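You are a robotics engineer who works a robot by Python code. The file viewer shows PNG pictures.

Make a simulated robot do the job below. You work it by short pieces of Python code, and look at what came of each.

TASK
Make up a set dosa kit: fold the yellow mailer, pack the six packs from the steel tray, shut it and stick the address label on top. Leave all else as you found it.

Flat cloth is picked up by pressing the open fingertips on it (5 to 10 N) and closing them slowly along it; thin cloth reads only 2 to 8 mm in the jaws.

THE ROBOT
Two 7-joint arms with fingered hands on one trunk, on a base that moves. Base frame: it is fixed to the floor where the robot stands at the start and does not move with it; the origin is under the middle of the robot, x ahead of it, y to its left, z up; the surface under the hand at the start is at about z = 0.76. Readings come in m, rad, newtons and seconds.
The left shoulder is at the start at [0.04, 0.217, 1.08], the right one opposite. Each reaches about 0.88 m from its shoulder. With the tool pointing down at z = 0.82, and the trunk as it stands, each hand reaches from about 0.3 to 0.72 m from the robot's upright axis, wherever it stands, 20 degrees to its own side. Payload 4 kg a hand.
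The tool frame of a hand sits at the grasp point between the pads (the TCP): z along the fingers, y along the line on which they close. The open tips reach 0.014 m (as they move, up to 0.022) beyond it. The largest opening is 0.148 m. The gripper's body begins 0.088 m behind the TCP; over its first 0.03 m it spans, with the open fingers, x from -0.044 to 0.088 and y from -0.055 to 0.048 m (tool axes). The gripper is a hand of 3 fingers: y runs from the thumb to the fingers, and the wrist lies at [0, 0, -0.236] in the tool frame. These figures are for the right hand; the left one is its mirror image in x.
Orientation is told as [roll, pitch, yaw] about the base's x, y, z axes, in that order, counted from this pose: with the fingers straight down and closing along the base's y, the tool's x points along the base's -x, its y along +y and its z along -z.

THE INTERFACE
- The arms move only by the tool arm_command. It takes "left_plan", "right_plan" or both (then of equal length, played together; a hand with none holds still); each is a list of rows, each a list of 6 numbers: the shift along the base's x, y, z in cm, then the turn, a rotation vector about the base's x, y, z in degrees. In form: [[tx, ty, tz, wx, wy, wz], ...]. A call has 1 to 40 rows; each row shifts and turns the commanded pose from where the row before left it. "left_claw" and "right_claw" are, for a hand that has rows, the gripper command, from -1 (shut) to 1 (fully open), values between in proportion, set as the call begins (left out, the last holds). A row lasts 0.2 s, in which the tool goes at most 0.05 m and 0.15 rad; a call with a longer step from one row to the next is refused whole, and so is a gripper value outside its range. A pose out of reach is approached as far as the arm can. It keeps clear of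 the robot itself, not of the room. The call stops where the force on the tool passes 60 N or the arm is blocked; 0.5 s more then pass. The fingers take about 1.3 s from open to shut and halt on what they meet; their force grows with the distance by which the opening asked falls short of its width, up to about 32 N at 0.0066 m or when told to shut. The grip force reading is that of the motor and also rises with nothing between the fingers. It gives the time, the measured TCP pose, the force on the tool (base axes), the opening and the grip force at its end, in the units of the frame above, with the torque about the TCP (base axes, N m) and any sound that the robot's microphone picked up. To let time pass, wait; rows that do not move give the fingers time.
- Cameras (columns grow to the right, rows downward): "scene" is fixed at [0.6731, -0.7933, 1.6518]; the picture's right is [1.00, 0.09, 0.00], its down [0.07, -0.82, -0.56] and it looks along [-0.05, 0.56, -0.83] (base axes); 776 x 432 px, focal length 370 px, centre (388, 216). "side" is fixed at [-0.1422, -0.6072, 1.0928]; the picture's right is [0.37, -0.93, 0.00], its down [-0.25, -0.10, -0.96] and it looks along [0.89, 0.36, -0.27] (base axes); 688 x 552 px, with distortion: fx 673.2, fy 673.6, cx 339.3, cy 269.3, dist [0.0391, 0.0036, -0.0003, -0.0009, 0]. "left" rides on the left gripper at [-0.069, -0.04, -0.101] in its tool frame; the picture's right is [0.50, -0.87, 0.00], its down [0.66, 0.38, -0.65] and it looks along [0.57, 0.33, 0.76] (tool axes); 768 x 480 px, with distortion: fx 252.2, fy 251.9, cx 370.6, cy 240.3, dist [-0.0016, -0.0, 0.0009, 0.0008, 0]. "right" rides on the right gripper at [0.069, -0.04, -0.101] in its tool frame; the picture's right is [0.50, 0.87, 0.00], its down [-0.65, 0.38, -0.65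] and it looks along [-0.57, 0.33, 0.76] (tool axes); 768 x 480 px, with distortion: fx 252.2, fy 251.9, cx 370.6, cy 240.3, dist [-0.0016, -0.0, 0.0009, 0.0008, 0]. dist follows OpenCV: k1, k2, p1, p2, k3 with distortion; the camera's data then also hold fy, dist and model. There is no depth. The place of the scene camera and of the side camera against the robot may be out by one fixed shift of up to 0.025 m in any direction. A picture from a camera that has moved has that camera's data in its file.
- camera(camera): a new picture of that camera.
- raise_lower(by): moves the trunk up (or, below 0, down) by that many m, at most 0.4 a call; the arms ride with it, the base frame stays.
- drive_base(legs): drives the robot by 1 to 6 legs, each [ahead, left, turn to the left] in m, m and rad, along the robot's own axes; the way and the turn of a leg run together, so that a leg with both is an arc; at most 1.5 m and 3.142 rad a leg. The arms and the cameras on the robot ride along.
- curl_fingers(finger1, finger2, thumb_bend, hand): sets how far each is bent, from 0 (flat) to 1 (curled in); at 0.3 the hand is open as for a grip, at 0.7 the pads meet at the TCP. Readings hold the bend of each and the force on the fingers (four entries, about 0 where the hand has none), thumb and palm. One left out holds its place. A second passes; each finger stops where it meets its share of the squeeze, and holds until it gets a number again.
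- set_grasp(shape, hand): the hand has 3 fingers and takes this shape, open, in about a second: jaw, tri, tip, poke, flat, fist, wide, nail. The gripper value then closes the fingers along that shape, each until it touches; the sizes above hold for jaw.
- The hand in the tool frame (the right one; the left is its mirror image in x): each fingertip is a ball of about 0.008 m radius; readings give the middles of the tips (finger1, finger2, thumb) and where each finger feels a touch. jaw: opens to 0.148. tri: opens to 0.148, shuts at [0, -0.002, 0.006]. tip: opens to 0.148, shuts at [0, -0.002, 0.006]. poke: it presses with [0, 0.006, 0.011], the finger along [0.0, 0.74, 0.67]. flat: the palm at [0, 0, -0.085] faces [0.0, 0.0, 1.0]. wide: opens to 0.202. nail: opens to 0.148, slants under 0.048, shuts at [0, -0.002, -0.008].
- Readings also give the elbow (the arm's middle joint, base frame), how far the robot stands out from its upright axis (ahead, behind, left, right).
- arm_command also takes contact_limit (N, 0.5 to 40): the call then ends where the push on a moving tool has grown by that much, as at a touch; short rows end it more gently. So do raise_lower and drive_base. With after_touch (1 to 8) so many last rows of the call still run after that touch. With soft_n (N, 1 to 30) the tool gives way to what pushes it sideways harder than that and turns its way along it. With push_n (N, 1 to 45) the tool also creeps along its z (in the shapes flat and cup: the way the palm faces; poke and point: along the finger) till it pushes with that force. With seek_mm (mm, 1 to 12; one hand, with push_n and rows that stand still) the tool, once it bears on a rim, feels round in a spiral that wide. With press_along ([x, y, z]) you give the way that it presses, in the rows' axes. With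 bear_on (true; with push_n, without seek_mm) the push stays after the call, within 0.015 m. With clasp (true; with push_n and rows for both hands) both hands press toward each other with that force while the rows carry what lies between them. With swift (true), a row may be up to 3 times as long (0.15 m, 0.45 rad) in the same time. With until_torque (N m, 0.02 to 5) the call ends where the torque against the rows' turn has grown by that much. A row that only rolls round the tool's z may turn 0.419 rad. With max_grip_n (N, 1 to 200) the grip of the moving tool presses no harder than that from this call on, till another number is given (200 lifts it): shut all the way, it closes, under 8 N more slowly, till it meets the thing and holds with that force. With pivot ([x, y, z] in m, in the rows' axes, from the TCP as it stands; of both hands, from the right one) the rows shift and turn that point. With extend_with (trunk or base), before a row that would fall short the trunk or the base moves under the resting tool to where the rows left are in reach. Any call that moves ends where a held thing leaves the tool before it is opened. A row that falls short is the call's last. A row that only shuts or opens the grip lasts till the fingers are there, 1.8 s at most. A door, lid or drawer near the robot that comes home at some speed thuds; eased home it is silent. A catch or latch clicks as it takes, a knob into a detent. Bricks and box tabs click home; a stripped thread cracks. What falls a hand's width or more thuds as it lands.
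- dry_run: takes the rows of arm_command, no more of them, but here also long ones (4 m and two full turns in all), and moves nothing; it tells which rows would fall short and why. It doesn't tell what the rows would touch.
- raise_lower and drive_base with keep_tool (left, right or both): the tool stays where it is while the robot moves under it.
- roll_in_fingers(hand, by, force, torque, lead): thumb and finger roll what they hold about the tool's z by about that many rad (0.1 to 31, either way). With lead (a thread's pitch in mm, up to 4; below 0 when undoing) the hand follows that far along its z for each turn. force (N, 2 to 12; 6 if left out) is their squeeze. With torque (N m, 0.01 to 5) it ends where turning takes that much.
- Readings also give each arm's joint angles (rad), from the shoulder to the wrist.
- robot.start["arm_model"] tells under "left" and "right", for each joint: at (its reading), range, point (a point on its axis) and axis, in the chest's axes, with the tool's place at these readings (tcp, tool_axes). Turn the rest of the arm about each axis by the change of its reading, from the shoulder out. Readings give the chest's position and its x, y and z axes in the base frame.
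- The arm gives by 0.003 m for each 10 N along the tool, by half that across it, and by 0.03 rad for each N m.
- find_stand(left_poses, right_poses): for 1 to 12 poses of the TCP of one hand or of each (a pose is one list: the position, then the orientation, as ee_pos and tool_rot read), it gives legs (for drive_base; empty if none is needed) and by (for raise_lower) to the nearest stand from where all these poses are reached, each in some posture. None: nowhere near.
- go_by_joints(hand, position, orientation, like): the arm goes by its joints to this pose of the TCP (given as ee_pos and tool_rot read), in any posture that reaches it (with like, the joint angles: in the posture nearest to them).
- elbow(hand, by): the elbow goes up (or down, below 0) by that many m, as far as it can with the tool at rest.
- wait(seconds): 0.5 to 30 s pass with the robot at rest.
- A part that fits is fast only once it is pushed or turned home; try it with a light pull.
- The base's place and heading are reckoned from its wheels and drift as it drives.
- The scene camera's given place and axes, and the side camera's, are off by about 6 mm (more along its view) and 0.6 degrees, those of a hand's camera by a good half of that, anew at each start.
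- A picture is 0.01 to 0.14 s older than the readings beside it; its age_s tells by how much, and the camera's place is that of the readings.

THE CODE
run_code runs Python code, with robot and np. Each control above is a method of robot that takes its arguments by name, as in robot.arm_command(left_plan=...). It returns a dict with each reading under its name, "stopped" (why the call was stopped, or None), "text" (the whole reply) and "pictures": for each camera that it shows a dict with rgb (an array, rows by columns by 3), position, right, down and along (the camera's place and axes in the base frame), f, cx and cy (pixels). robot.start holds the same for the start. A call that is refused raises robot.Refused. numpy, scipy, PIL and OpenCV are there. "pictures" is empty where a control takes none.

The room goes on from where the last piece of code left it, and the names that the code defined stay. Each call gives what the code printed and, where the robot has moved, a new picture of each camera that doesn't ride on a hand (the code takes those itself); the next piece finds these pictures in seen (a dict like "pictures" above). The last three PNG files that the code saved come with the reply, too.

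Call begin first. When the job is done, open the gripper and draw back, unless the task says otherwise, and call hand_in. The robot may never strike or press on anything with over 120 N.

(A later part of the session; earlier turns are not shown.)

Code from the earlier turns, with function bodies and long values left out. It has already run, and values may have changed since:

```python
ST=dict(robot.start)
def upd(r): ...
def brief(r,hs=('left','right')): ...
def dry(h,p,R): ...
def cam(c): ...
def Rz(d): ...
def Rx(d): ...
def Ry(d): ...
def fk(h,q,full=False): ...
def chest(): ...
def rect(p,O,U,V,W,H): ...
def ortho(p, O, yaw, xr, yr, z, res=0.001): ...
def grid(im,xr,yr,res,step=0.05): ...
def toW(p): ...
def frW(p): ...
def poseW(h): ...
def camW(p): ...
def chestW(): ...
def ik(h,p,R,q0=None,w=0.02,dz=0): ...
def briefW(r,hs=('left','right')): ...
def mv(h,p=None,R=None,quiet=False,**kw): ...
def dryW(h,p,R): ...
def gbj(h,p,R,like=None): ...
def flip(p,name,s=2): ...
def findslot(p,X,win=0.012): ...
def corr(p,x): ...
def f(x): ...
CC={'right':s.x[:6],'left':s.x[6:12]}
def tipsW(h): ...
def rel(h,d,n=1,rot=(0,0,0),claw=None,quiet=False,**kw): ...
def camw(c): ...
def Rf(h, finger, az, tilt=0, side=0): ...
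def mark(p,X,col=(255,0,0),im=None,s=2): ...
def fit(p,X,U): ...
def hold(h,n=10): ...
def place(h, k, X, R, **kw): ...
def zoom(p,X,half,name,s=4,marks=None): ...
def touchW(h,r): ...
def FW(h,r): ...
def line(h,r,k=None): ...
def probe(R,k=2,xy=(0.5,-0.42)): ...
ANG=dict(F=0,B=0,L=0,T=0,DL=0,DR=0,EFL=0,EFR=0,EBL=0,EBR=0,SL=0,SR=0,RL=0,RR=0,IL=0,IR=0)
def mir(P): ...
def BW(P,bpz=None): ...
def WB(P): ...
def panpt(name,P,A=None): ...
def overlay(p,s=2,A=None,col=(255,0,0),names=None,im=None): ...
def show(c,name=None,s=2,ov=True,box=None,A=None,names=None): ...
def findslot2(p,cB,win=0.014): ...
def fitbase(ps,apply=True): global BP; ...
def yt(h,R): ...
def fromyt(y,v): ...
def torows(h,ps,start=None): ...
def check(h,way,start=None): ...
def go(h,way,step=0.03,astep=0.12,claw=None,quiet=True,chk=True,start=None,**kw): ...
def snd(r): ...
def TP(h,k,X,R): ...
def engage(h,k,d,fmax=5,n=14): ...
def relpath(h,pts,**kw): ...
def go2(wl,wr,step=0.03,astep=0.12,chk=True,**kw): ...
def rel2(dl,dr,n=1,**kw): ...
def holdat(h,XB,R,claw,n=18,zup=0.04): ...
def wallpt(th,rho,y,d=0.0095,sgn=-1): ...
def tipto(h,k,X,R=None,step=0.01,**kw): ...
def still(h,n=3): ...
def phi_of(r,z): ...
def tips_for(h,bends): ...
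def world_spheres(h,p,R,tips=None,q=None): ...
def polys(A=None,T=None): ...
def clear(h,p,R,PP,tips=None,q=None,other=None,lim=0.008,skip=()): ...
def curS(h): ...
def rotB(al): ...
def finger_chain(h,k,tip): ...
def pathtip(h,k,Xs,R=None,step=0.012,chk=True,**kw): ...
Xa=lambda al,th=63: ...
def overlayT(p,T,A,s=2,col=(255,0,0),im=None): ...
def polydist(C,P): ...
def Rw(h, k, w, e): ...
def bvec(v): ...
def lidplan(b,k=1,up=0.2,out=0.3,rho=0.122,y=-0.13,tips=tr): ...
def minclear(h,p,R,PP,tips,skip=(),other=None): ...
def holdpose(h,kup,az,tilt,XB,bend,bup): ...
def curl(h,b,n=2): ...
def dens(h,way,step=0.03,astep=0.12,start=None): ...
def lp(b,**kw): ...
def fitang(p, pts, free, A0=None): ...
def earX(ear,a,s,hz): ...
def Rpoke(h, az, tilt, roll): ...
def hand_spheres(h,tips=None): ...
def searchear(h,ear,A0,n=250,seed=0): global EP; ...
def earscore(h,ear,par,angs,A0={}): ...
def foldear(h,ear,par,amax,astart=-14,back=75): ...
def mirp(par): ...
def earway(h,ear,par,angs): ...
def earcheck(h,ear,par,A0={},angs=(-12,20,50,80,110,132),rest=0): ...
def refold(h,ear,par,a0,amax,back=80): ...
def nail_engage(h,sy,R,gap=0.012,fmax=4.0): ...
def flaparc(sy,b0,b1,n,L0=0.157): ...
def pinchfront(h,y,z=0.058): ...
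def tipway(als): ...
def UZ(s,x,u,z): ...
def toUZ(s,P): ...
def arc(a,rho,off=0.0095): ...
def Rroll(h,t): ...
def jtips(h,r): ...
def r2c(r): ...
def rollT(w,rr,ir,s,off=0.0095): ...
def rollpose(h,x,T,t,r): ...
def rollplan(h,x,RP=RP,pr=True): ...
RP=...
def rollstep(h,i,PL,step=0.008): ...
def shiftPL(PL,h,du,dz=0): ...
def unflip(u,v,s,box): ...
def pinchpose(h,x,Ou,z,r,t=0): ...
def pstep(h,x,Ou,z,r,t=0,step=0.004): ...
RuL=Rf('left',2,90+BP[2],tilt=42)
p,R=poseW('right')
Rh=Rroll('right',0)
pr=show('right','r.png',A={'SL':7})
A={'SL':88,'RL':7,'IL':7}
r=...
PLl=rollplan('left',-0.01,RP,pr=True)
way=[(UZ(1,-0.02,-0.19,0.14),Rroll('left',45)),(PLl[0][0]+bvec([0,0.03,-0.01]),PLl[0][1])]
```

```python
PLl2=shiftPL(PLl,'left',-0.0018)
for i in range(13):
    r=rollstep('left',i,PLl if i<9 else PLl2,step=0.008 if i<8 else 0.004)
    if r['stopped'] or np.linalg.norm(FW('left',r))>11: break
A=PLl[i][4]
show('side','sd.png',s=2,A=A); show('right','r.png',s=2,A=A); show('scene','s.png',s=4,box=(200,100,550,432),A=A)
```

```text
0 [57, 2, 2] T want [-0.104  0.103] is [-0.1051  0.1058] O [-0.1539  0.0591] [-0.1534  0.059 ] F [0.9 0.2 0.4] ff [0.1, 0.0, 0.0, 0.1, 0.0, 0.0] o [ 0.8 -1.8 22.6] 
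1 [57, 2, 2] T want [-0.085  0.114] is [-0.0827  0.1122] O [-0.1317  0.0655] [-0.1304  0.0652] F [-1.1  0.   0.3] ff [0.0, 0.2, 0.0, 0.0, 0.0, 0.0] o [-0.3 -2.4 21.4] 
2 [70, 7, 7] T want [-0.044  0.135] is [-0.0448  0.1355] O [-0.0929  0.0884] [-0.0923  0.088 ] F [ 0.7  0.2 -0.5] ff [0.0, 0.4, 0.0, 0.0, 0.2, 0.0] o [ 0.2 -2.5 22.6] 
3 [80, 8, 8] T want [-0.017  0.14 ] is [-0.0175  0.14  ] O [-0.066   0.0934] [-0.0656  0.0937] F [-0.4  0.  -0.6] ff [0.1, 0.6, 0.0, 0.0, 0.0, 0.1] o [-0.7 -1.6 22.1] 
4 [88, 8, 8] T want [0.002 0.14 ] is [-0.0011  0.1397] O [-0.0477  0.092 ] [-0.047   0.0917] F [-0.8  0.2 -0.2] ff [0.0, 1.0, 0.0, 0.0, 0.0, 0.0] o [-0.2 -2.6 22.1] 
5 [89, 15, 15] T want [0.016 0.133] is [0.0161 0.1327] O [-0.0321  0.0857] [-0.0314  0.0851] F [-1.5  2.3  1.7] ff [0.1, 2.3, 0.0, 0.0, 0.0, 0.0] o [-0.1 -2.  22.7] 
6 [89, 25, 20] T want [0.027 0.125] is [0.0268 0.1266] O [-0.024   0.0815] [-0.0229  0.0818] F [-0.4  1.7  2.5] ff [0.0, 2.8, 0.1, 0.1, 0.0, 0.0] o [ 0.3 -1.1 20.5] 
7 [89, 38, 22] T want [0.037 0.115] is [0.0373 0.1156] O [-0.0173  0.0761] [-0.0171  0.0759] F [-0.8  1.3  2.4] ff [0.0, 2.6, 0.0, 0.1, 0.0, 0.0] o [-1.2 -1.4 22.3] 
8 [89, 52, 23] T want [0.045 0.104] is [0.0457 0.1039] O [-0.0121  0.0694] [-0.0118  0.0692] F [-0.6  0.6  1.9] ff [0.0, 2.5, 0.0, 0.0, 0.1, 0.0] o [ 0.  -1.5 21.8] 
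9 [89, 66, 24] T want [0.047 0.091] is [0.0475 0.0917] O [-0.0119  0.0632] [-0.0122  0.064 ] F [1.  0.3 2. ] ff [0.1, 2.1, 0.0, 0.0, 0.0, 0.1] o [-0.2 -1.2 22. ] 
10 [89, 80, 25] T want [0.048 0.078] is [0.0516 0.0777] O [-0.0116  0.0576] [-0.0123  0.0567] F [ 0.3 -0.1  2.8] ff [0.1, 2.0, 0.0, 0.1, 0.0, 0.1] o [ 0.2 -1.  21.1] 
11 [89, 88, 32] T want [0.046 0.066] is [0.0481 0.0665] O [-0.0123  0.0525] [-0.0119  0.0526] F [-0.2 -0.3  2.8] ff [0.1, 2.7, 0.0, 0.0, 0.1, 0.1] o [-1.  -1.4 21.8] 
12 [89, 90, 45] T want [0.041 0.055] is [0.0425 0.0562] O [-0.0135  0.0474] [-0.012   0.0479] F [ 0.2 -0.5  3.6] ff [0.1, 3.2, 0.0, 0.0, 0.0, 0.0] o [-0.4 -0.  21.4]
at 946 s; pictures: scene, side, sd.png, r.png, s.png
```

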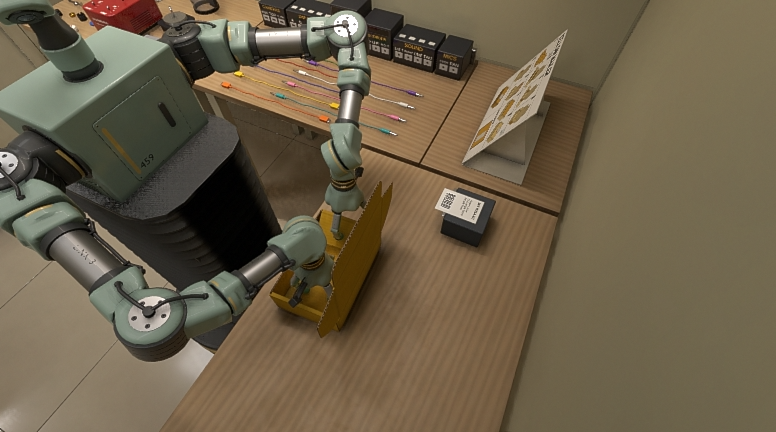

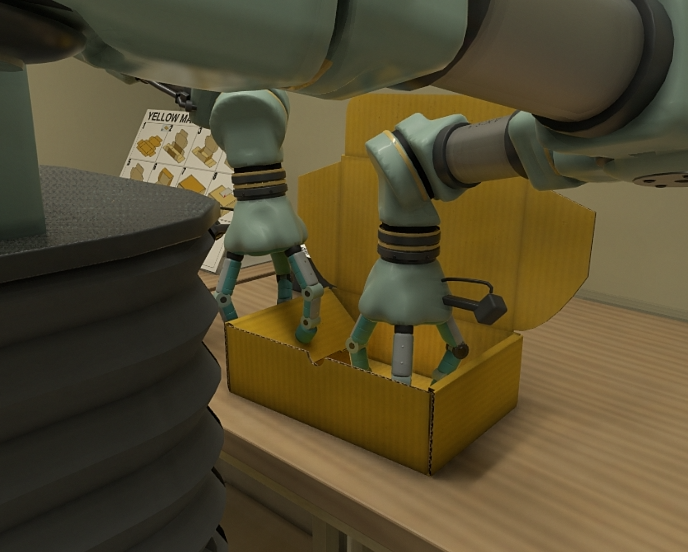

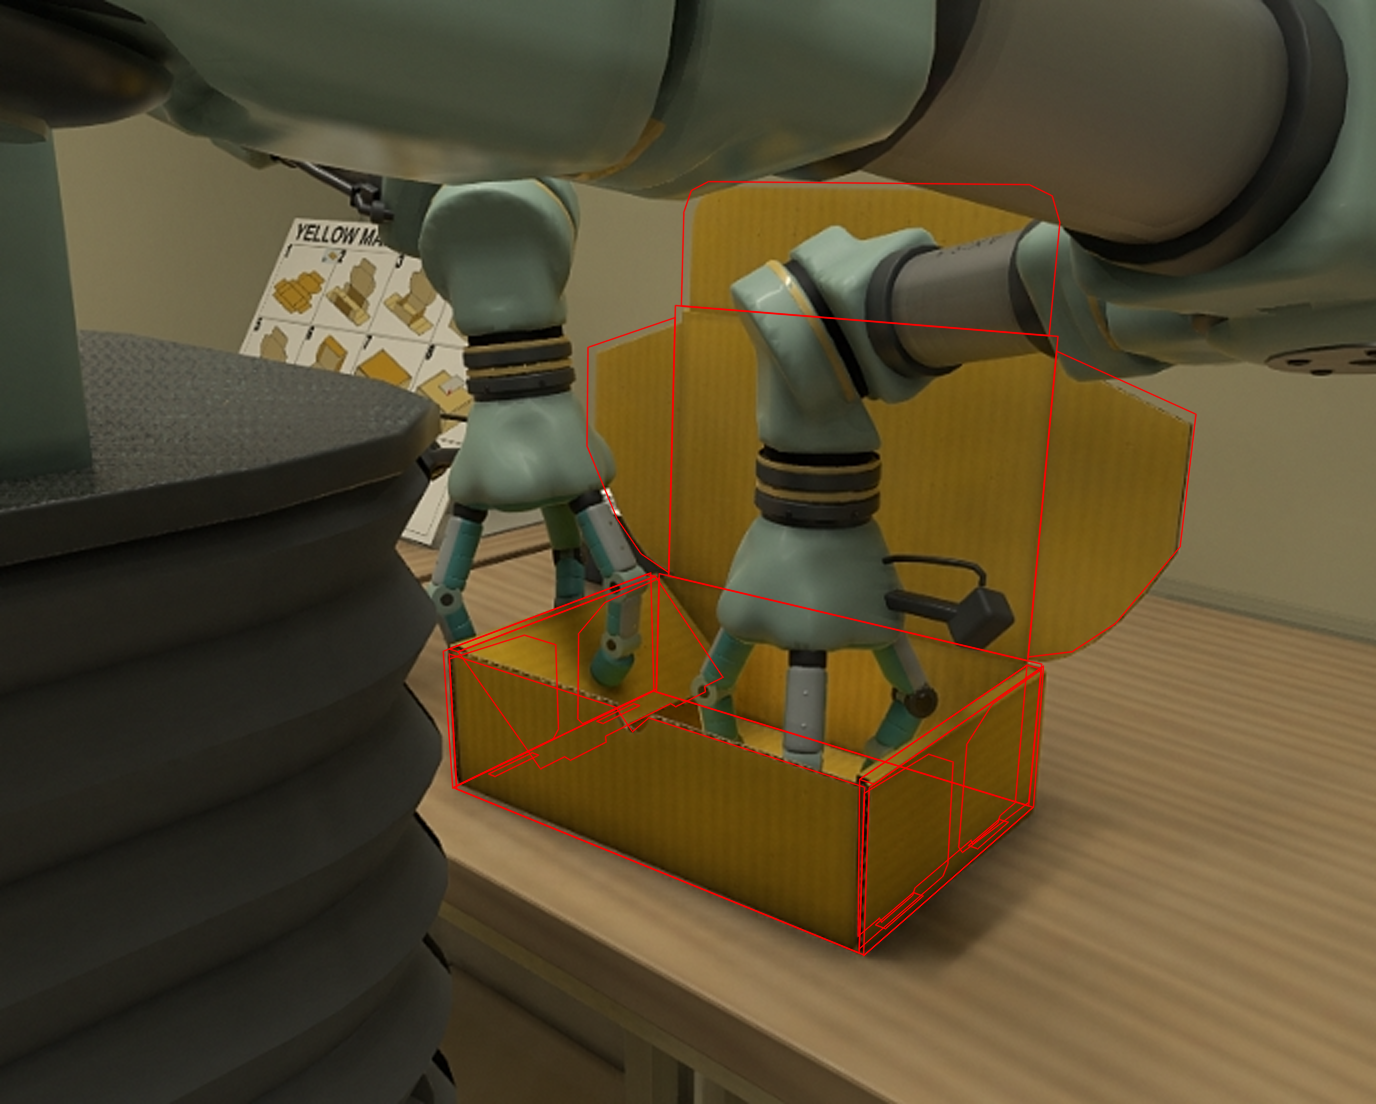

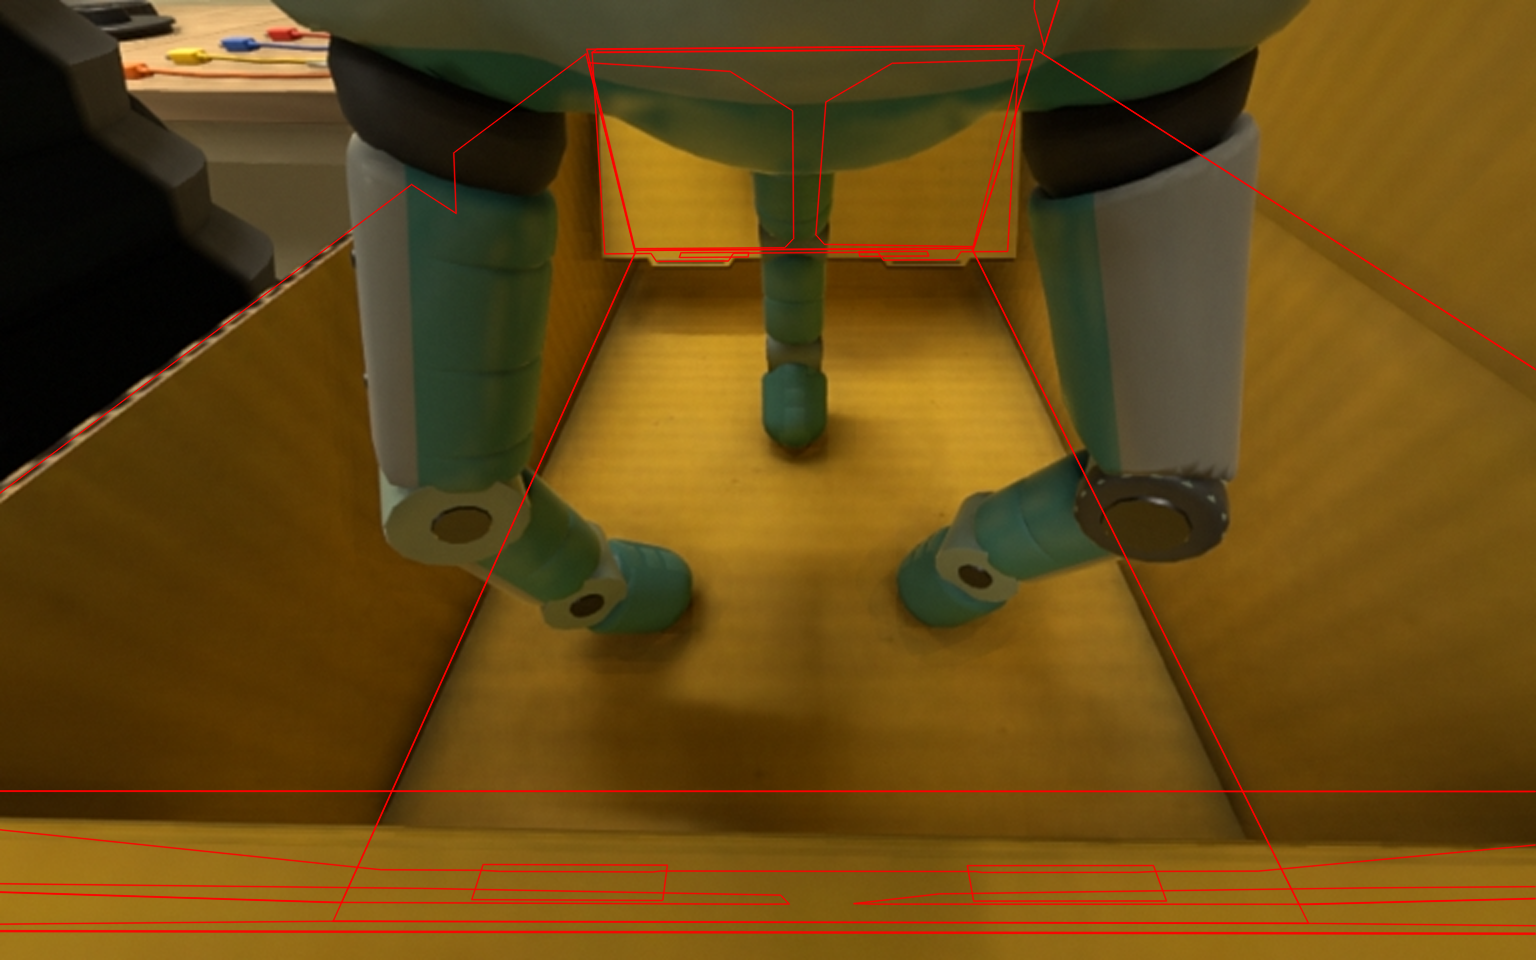

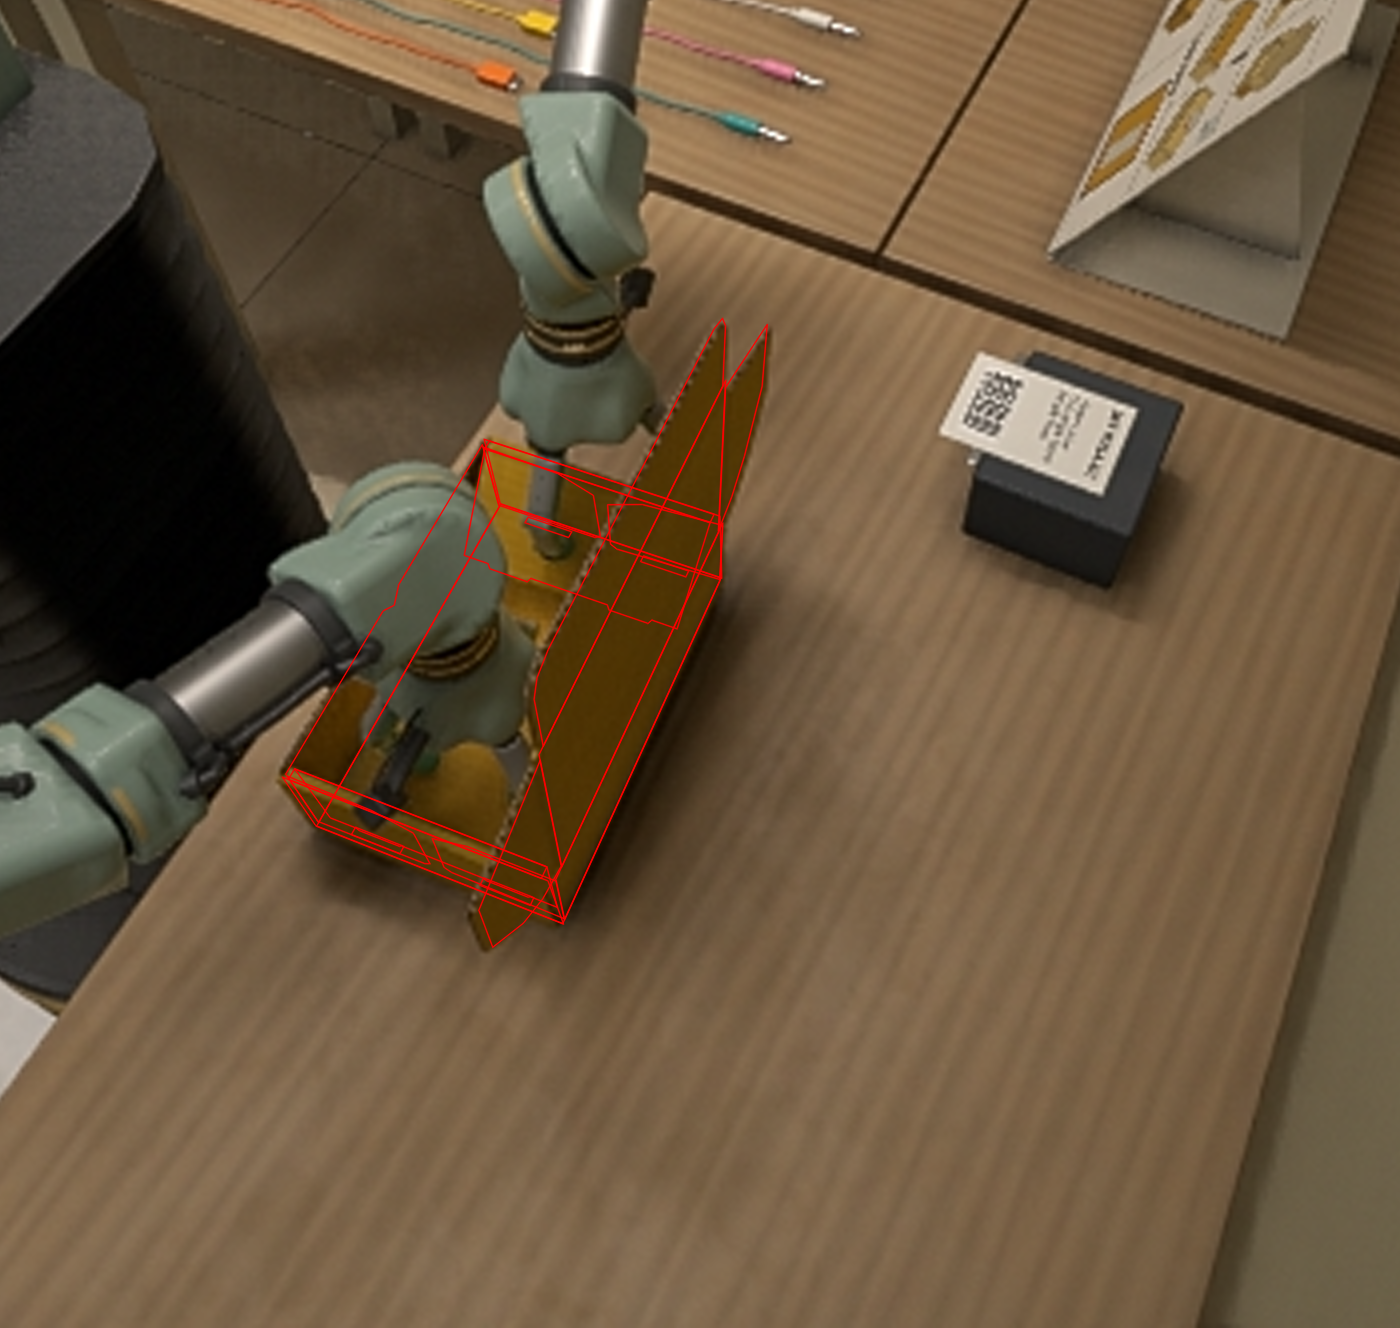

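```python
r=rollstep('left',13,PLl,step=0.004)
r=pstep('left',-0.008,-0.0105,0.038,0.028)
r=pstep('left',-0.005,-0.0105,0.028,0.031)
r=pstep('left',-0.001,-0.0105,0.017,0.034)
clicked=False
for r_ in [0.027,0.023,0.019]:
    r=pstep('left',-0.001,-0.0100,0.017,r_,step=0.002); c1='click' in r['text']
    r=still('left'); snd(r); U=toUZ(1,tipsW('left')); print('   ',U.round(4).tolist(),FW('left',r).round(1),r['left_finger forces'],r['left_grip_width'])
    if c1 or 'click' in r['text']: clicked=True; break
    if r['stopped'] or np.linalg.norm(FW('left',r))>20: break
print(clicked)
show('right','r.png',s=6,ov=False,box=(270,280,470,480)); show('side','sd.png',ov=False)
```

```text
13 [89, 90, 60] T want [0.036 0.046] is [0.0342 0.0468] O [-0.0105  0.0449] [-0.0105  0.0437] F [ 0.  -0.1  2.7] ff [1.4, 3.4, 0.0, 0.1, 0.6, 0.0] o [-1.5 -1.3 21.4] 
0 [] T want [0.032 0.038] is [0.0248 0.0416] O [-0.0087  0.0416] [-0.008   0.0405] F [-0.7  2.2  3.2] ff [3.4, 4.3, 0.0, 0.1, 3.4, 0.1] o [-1.2 -3.1 22.5] 
0 [] T want [0.036 0.028] is [0.0334 0.031 ] O [-0.0098  0.0317] [-0.0074  0.0309] F [-0.7  3.4  3.5] ff [0.8, 1.6, 0.1, 0.1, 3.1, 0.1] o [-0.9 -2.2 22.2] 
0 [] T want [0.04  0.017] is [0.0312 0.0172] O [-0.0081  0.0179] [-0.008   0.0166] F [0.7 4.  0.6] ff [6.4, 10.3, 0.0, 0.0, 8.0, 0.1] o [-1.1 -3.8 22.3] 
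   >> heard: click, click
0 [] T want [0.03  0.017] is [0.015  0.0195] O [-0.0076  0.0184] [-0.0063  0.0175] F [-1.3  7.5  0.5] ff [3.0, 0.7, 0.0, 0.0, 5.1, 0.1] o [-0.9 -3.6 22.9] 
    [[-0.0198, -0.0085, 0.0174], [-0.0002, 0.0274, 0.0178], [0.0187, -0.0072, 0.0186]] [-1.3  4.   0.1] [0.8, 0.1, 0.0, 0.1, 2.0, 0.0] 0.0326
True
at 953 s; pictures: scene, side, r.png, sd.png
```

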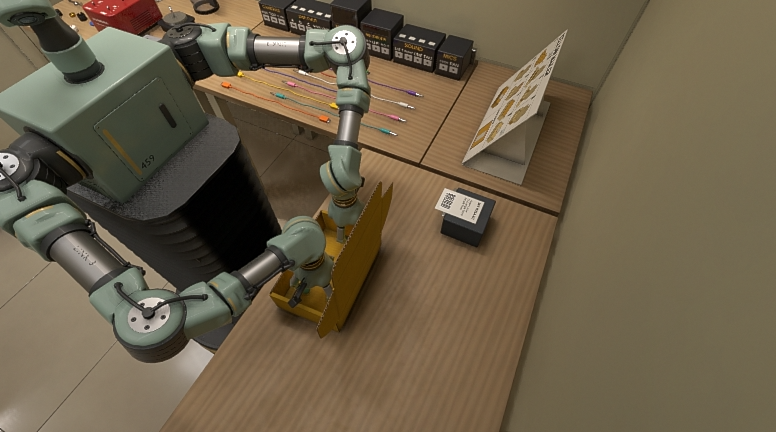

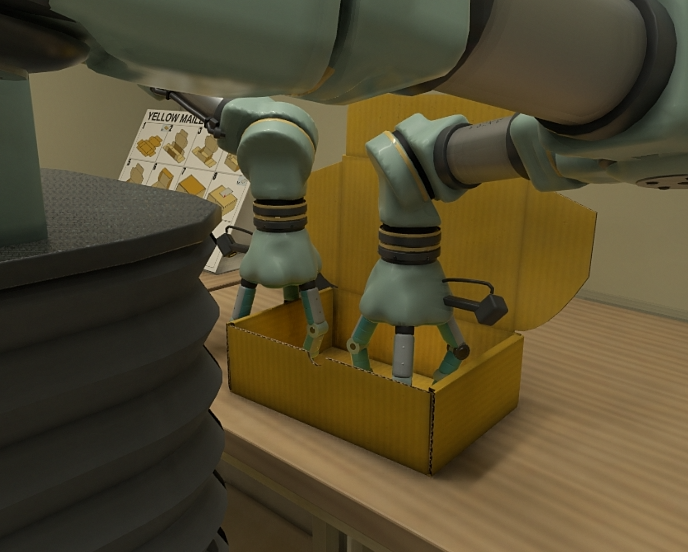

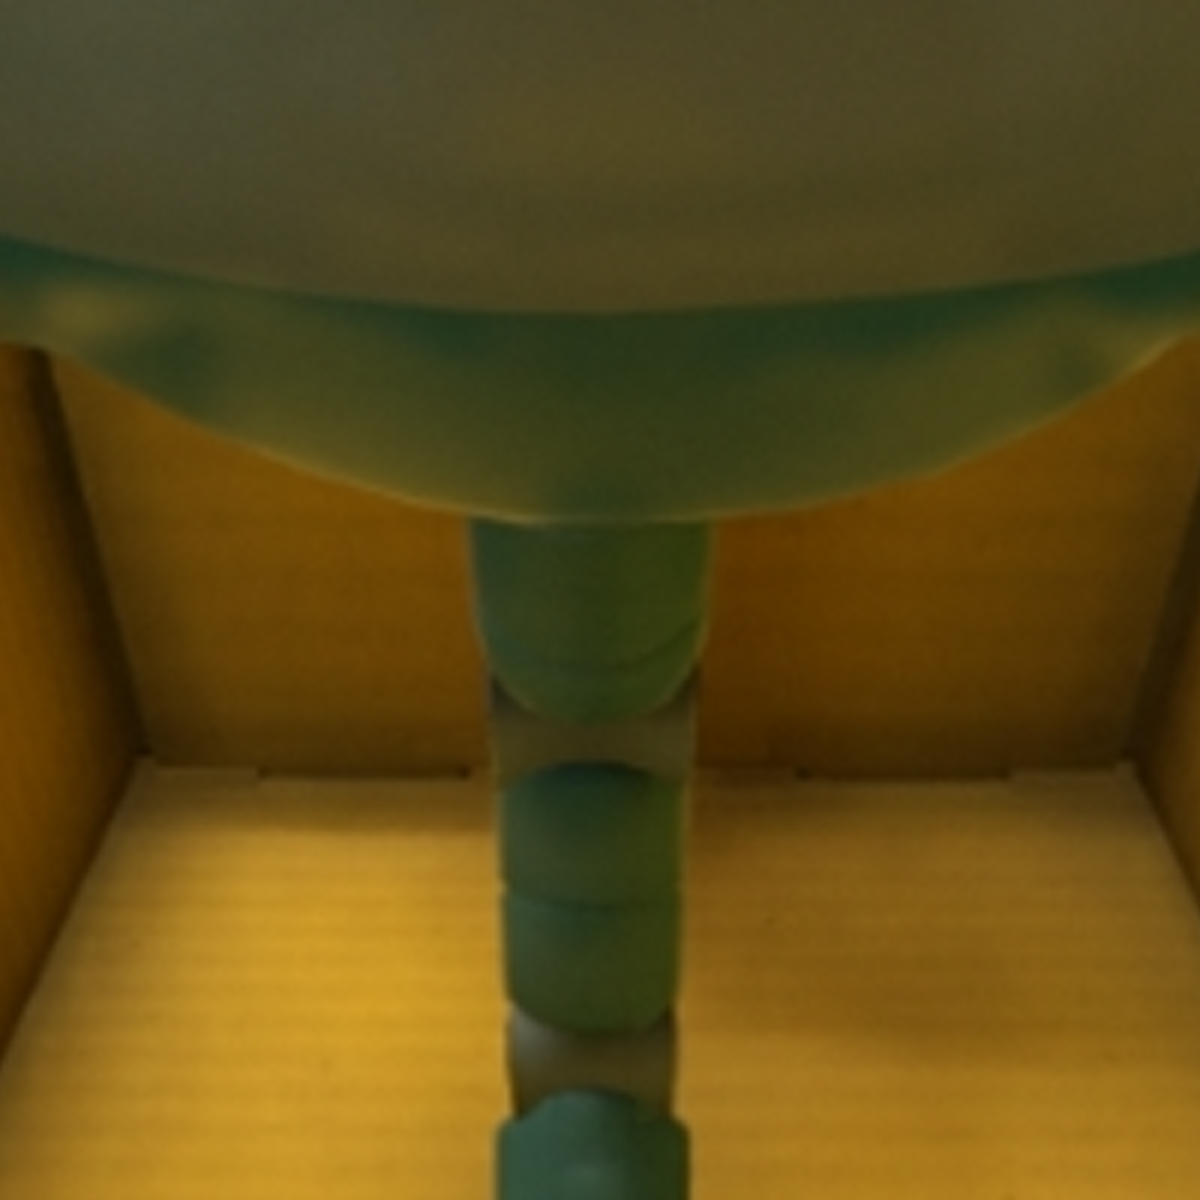

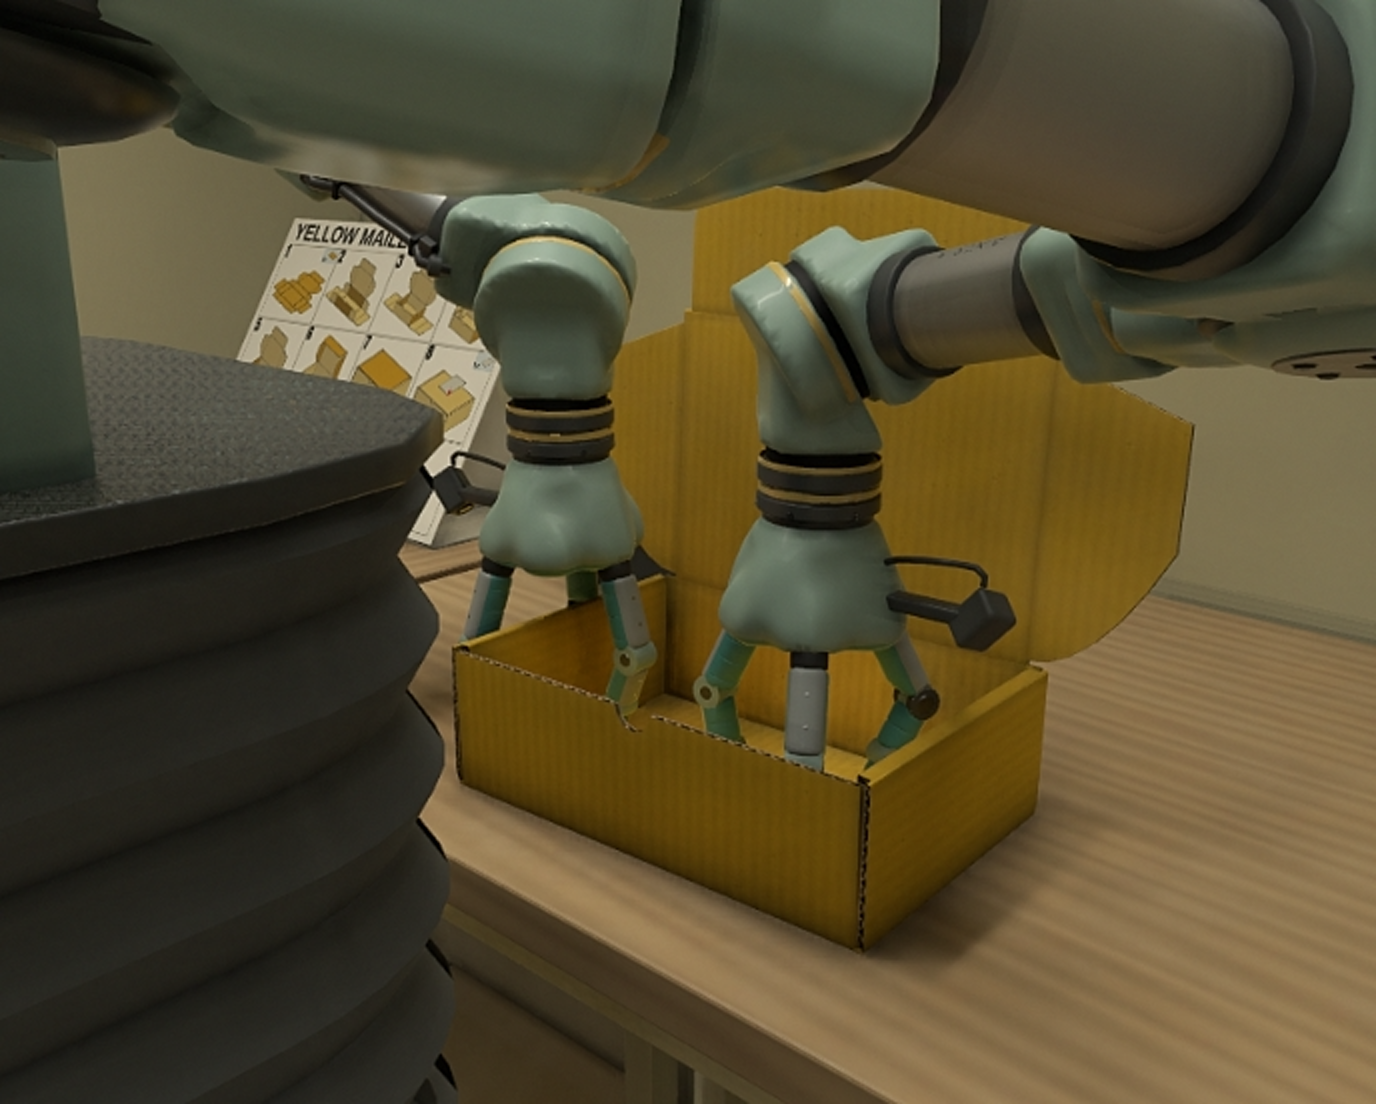

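```python
ANG.update(SL=90,RL=90,IL=90,EFL=90,EBL=90,B=88)
p,R=poseW('left')
r=rel('left',bvec([0,0.001,0]),n=3,claw=-0.25,quiet=True); line('left',r)
go('left',[(p+[0,0,0.11],R),(p+bvec([-0.04,0.05,0.16]),R)],step=0.02)
p,R=poseW('right')
r=go('right',[(p+[0,0,0.03],R)],step=0.02)
r=go('right',[(p+bvec([-0.01,0,0.12]),R),(p+bvec([-0.04,-0.10,0.17]),R)],step=0.02)
pr=show('right','r.png'); pl=show('left','l.png'); show('scene','s.png',s=4,box=(200,100,550,432))
print(ST['chest position'], ST['robot x, y, heading'])
```

```text
tip [[0.4439, 0.1392, 0.778], [0.4785, 0.0881, 0.7773], [0.5056, 0.144, 0.7783]] F [ 0.2 -0.7 -0.4] ff [0.0, 0.0, 0.0, 0.0] touch None  []
[0.0327, -0.2113, 1.1444] [0.0283, -0.2077, -0.351]
at 962 s; pictures: scene, side, r.png, l.png, s.png
```

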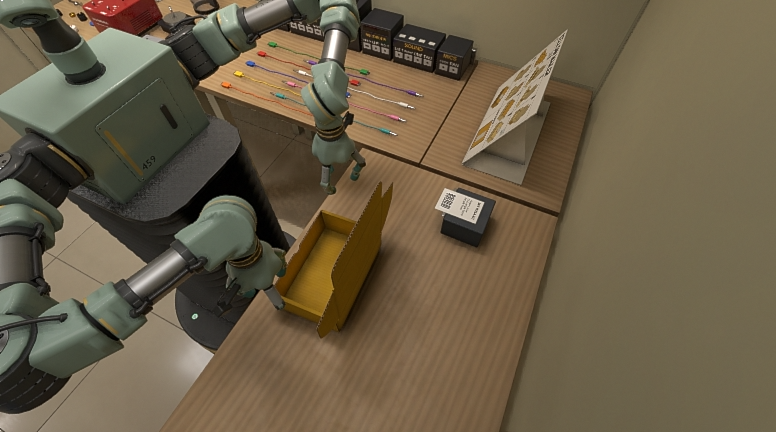

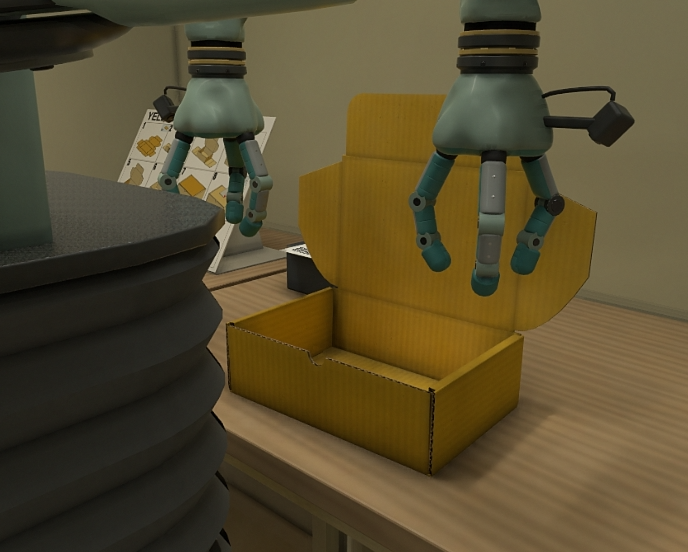

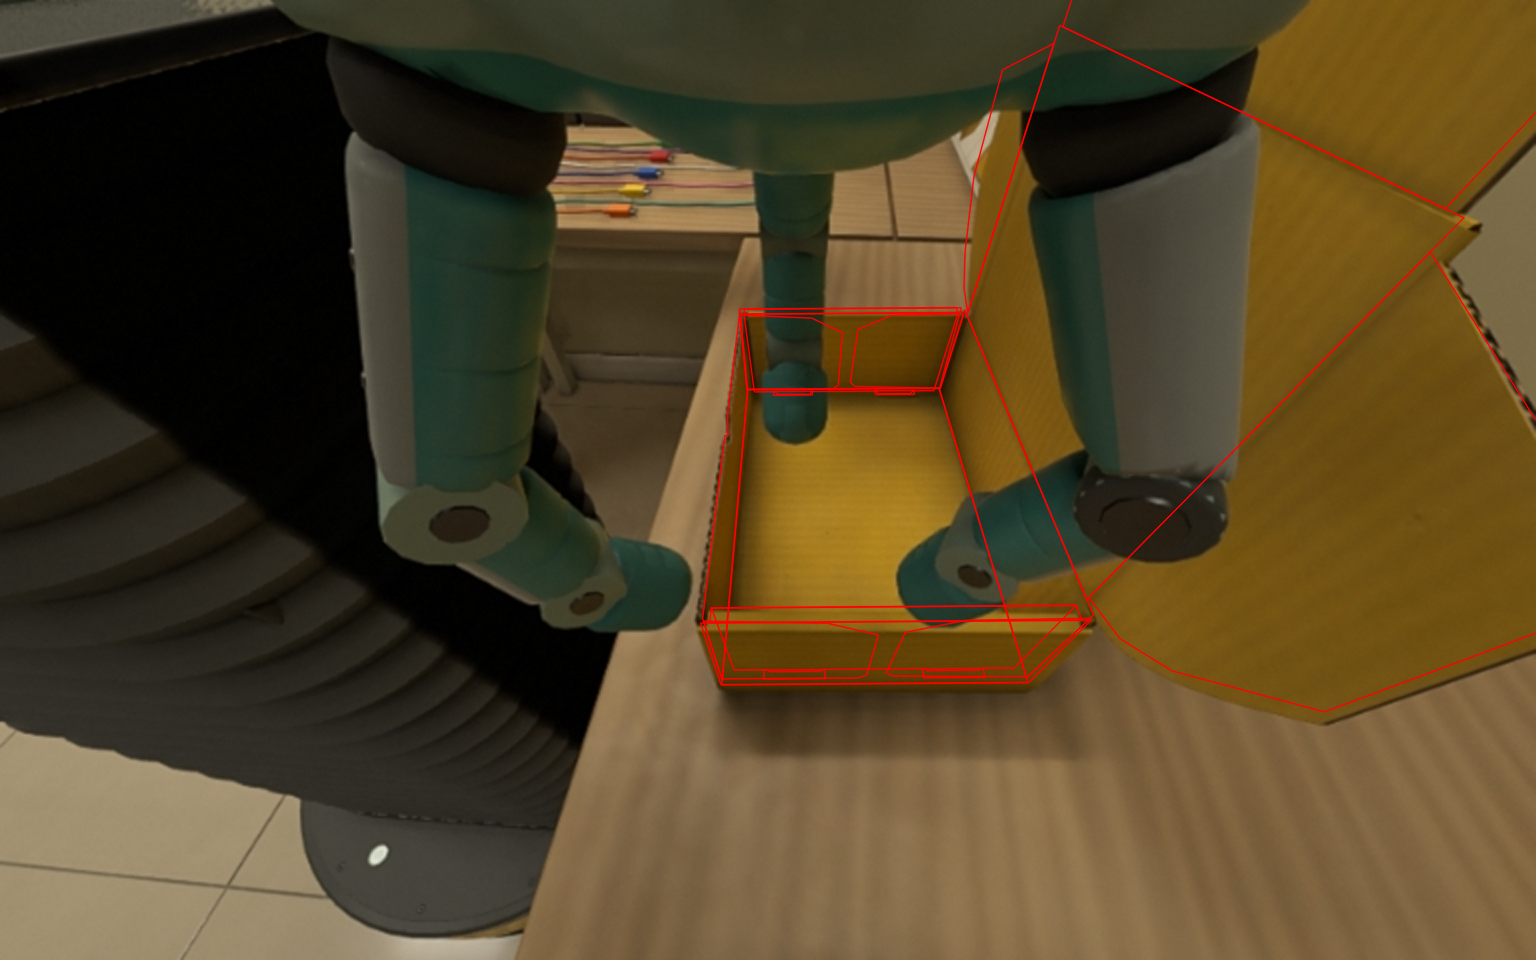

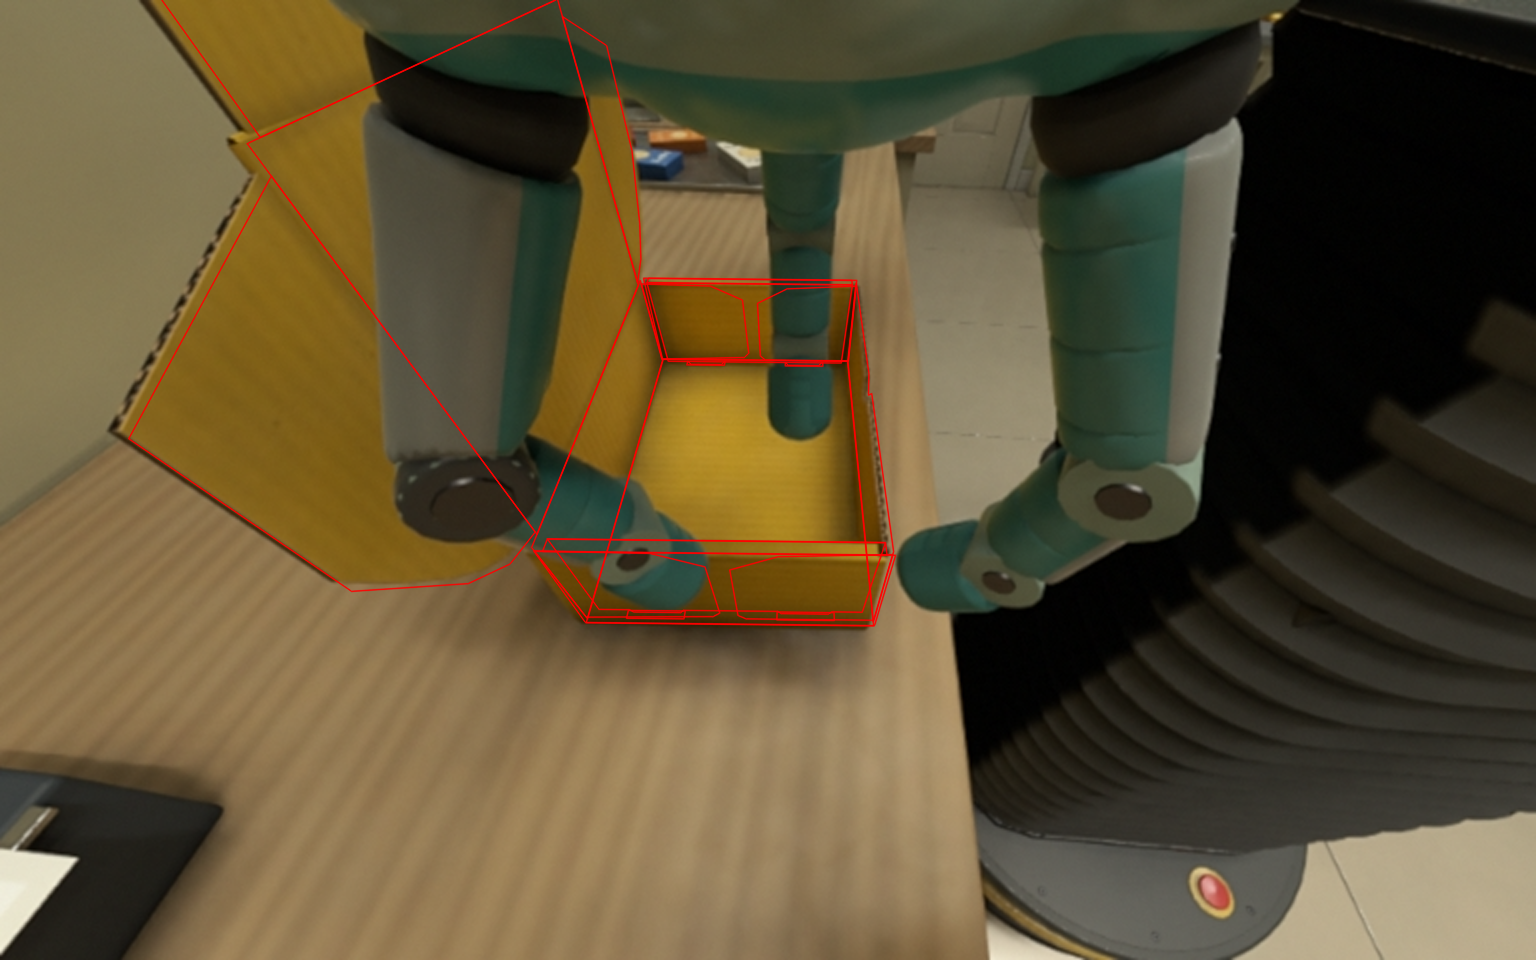

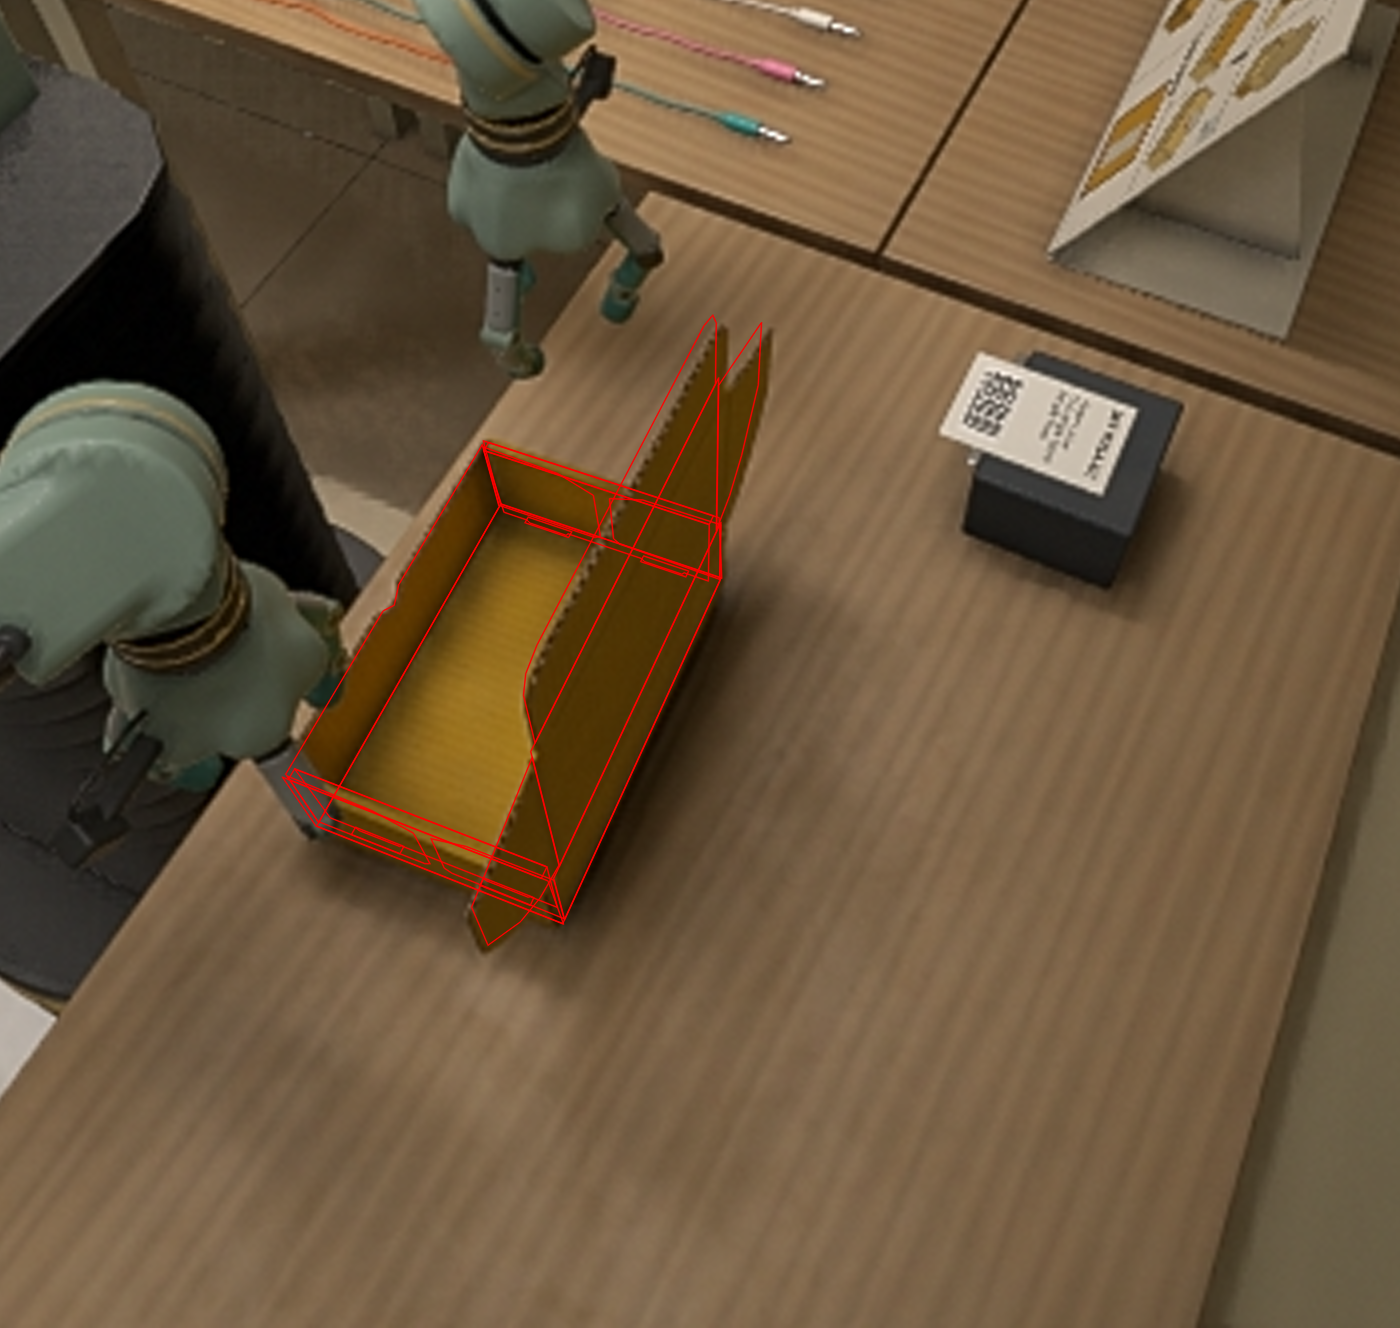

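```python
print(CC)
def camlook(h,C,target,az):
    # tool pose so that the hand camera is at C, looks at target, finger2 side toward azimuth az
    d=np.array(target,float)-C; d/=np.linalg.norm(d)
    sx=1 if h=='right' else -1
    al=np.array([-0.57*sx,0.33,0.76]); al/=np.linalg.norm(al); dn=np.array([-0.65*sx,0.38,-0.65]); dn-=al*(al@dn); dn/=np.linalg.norm(dn)
    e=np.array([np.cos(np.radians(az)),np.sin(np.radians(az)),0.3]); e-=d*(d@e); e/=np.linalg.norm(e)
    R=np.stack([d,e,np.cross(d,e)],1)@np.stack([al,dn,np.cross(al,dn)],1).T
    return np.array(C)-R@np.array([0.069*sx,-0.04,-0.101]),R
for C,t,az in [((0.50,-0.60,1.08),(0.55,-0.63,0.77),130),((0.62,-0.55,1.08),(0.68,-0.65,0.77),130),((0.50,-0.60,1.08),(0.62,-0.63,0.77),0),((0.56,-0.55,1.08),(0.7,-0.65,0.77),-30)]:
    p,R=camlook('right',np.array(C),t,az); print(p.round(3),yt('right',R),check('right',[(np.array([0.42,-0.35,1.0]),poseW('right')[1]),(p,R)]))
```

```text
{'right': array([-0.0002, -0.0003,  0.0011,  0.0012,  0.0022,  0.0007]), 'left': array([ 0.0022, -0.001 , -0.0024,  0.0091,  0.0033, -0.0034]), 'side': array([-0.0072, -0.0028,  0.0199, -0.0061, -0.0106,  0.0036]), 'scene': array([-0.0014, -0.0074,  0.0092, -0.0033, -0.0027,  0.0039])}
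[ 0.524 -0.617  0.955] (np.float64(96.8565773073604), array([-0.6641, -0.5925, -0.    ])) every row is in reach
[ 0.647 -0.593  0.962] (np.float64(103.11392938817238), array([-0.832 , -0.6717, -0.    ])) every row is in reach
[ 0.541 -0.612  0.958] (np.float64(-32.579113827097075), array([-0.0719,  0.3463,  0.    ])) right hand would fall short: row 15, 16 (row 15: the arm is stretched; short by 0.021 m and 0.105 rad; no clear posture reaches the last pose from here; it does with the base 0.071 m ahead and -0.071 to the left; it does with the tool turned by [-0.401, -0.314, 0.122] rad about the base axes; with extend_with the robot looks for a place from which the rows are in reach)
[ 0.606 -0.584  0.965] (np.float64(298.71403226116234), array([0.0701, 0.2019, 0.    ])) right hand would fall short: row 20, 21, 22, 23, 24, 25, 26, 27 (row 20: joint 7 at its end (1 is at the shoulder); short by 0.006 m and 0.07 rad; no clear posture reaches the last pose from here; it does with the base 0.2 m ahead and 0.0 to the left; with extend_with the robot looks for a place from which the rows are in reach)
at 962 s; pictures: scene, side
```

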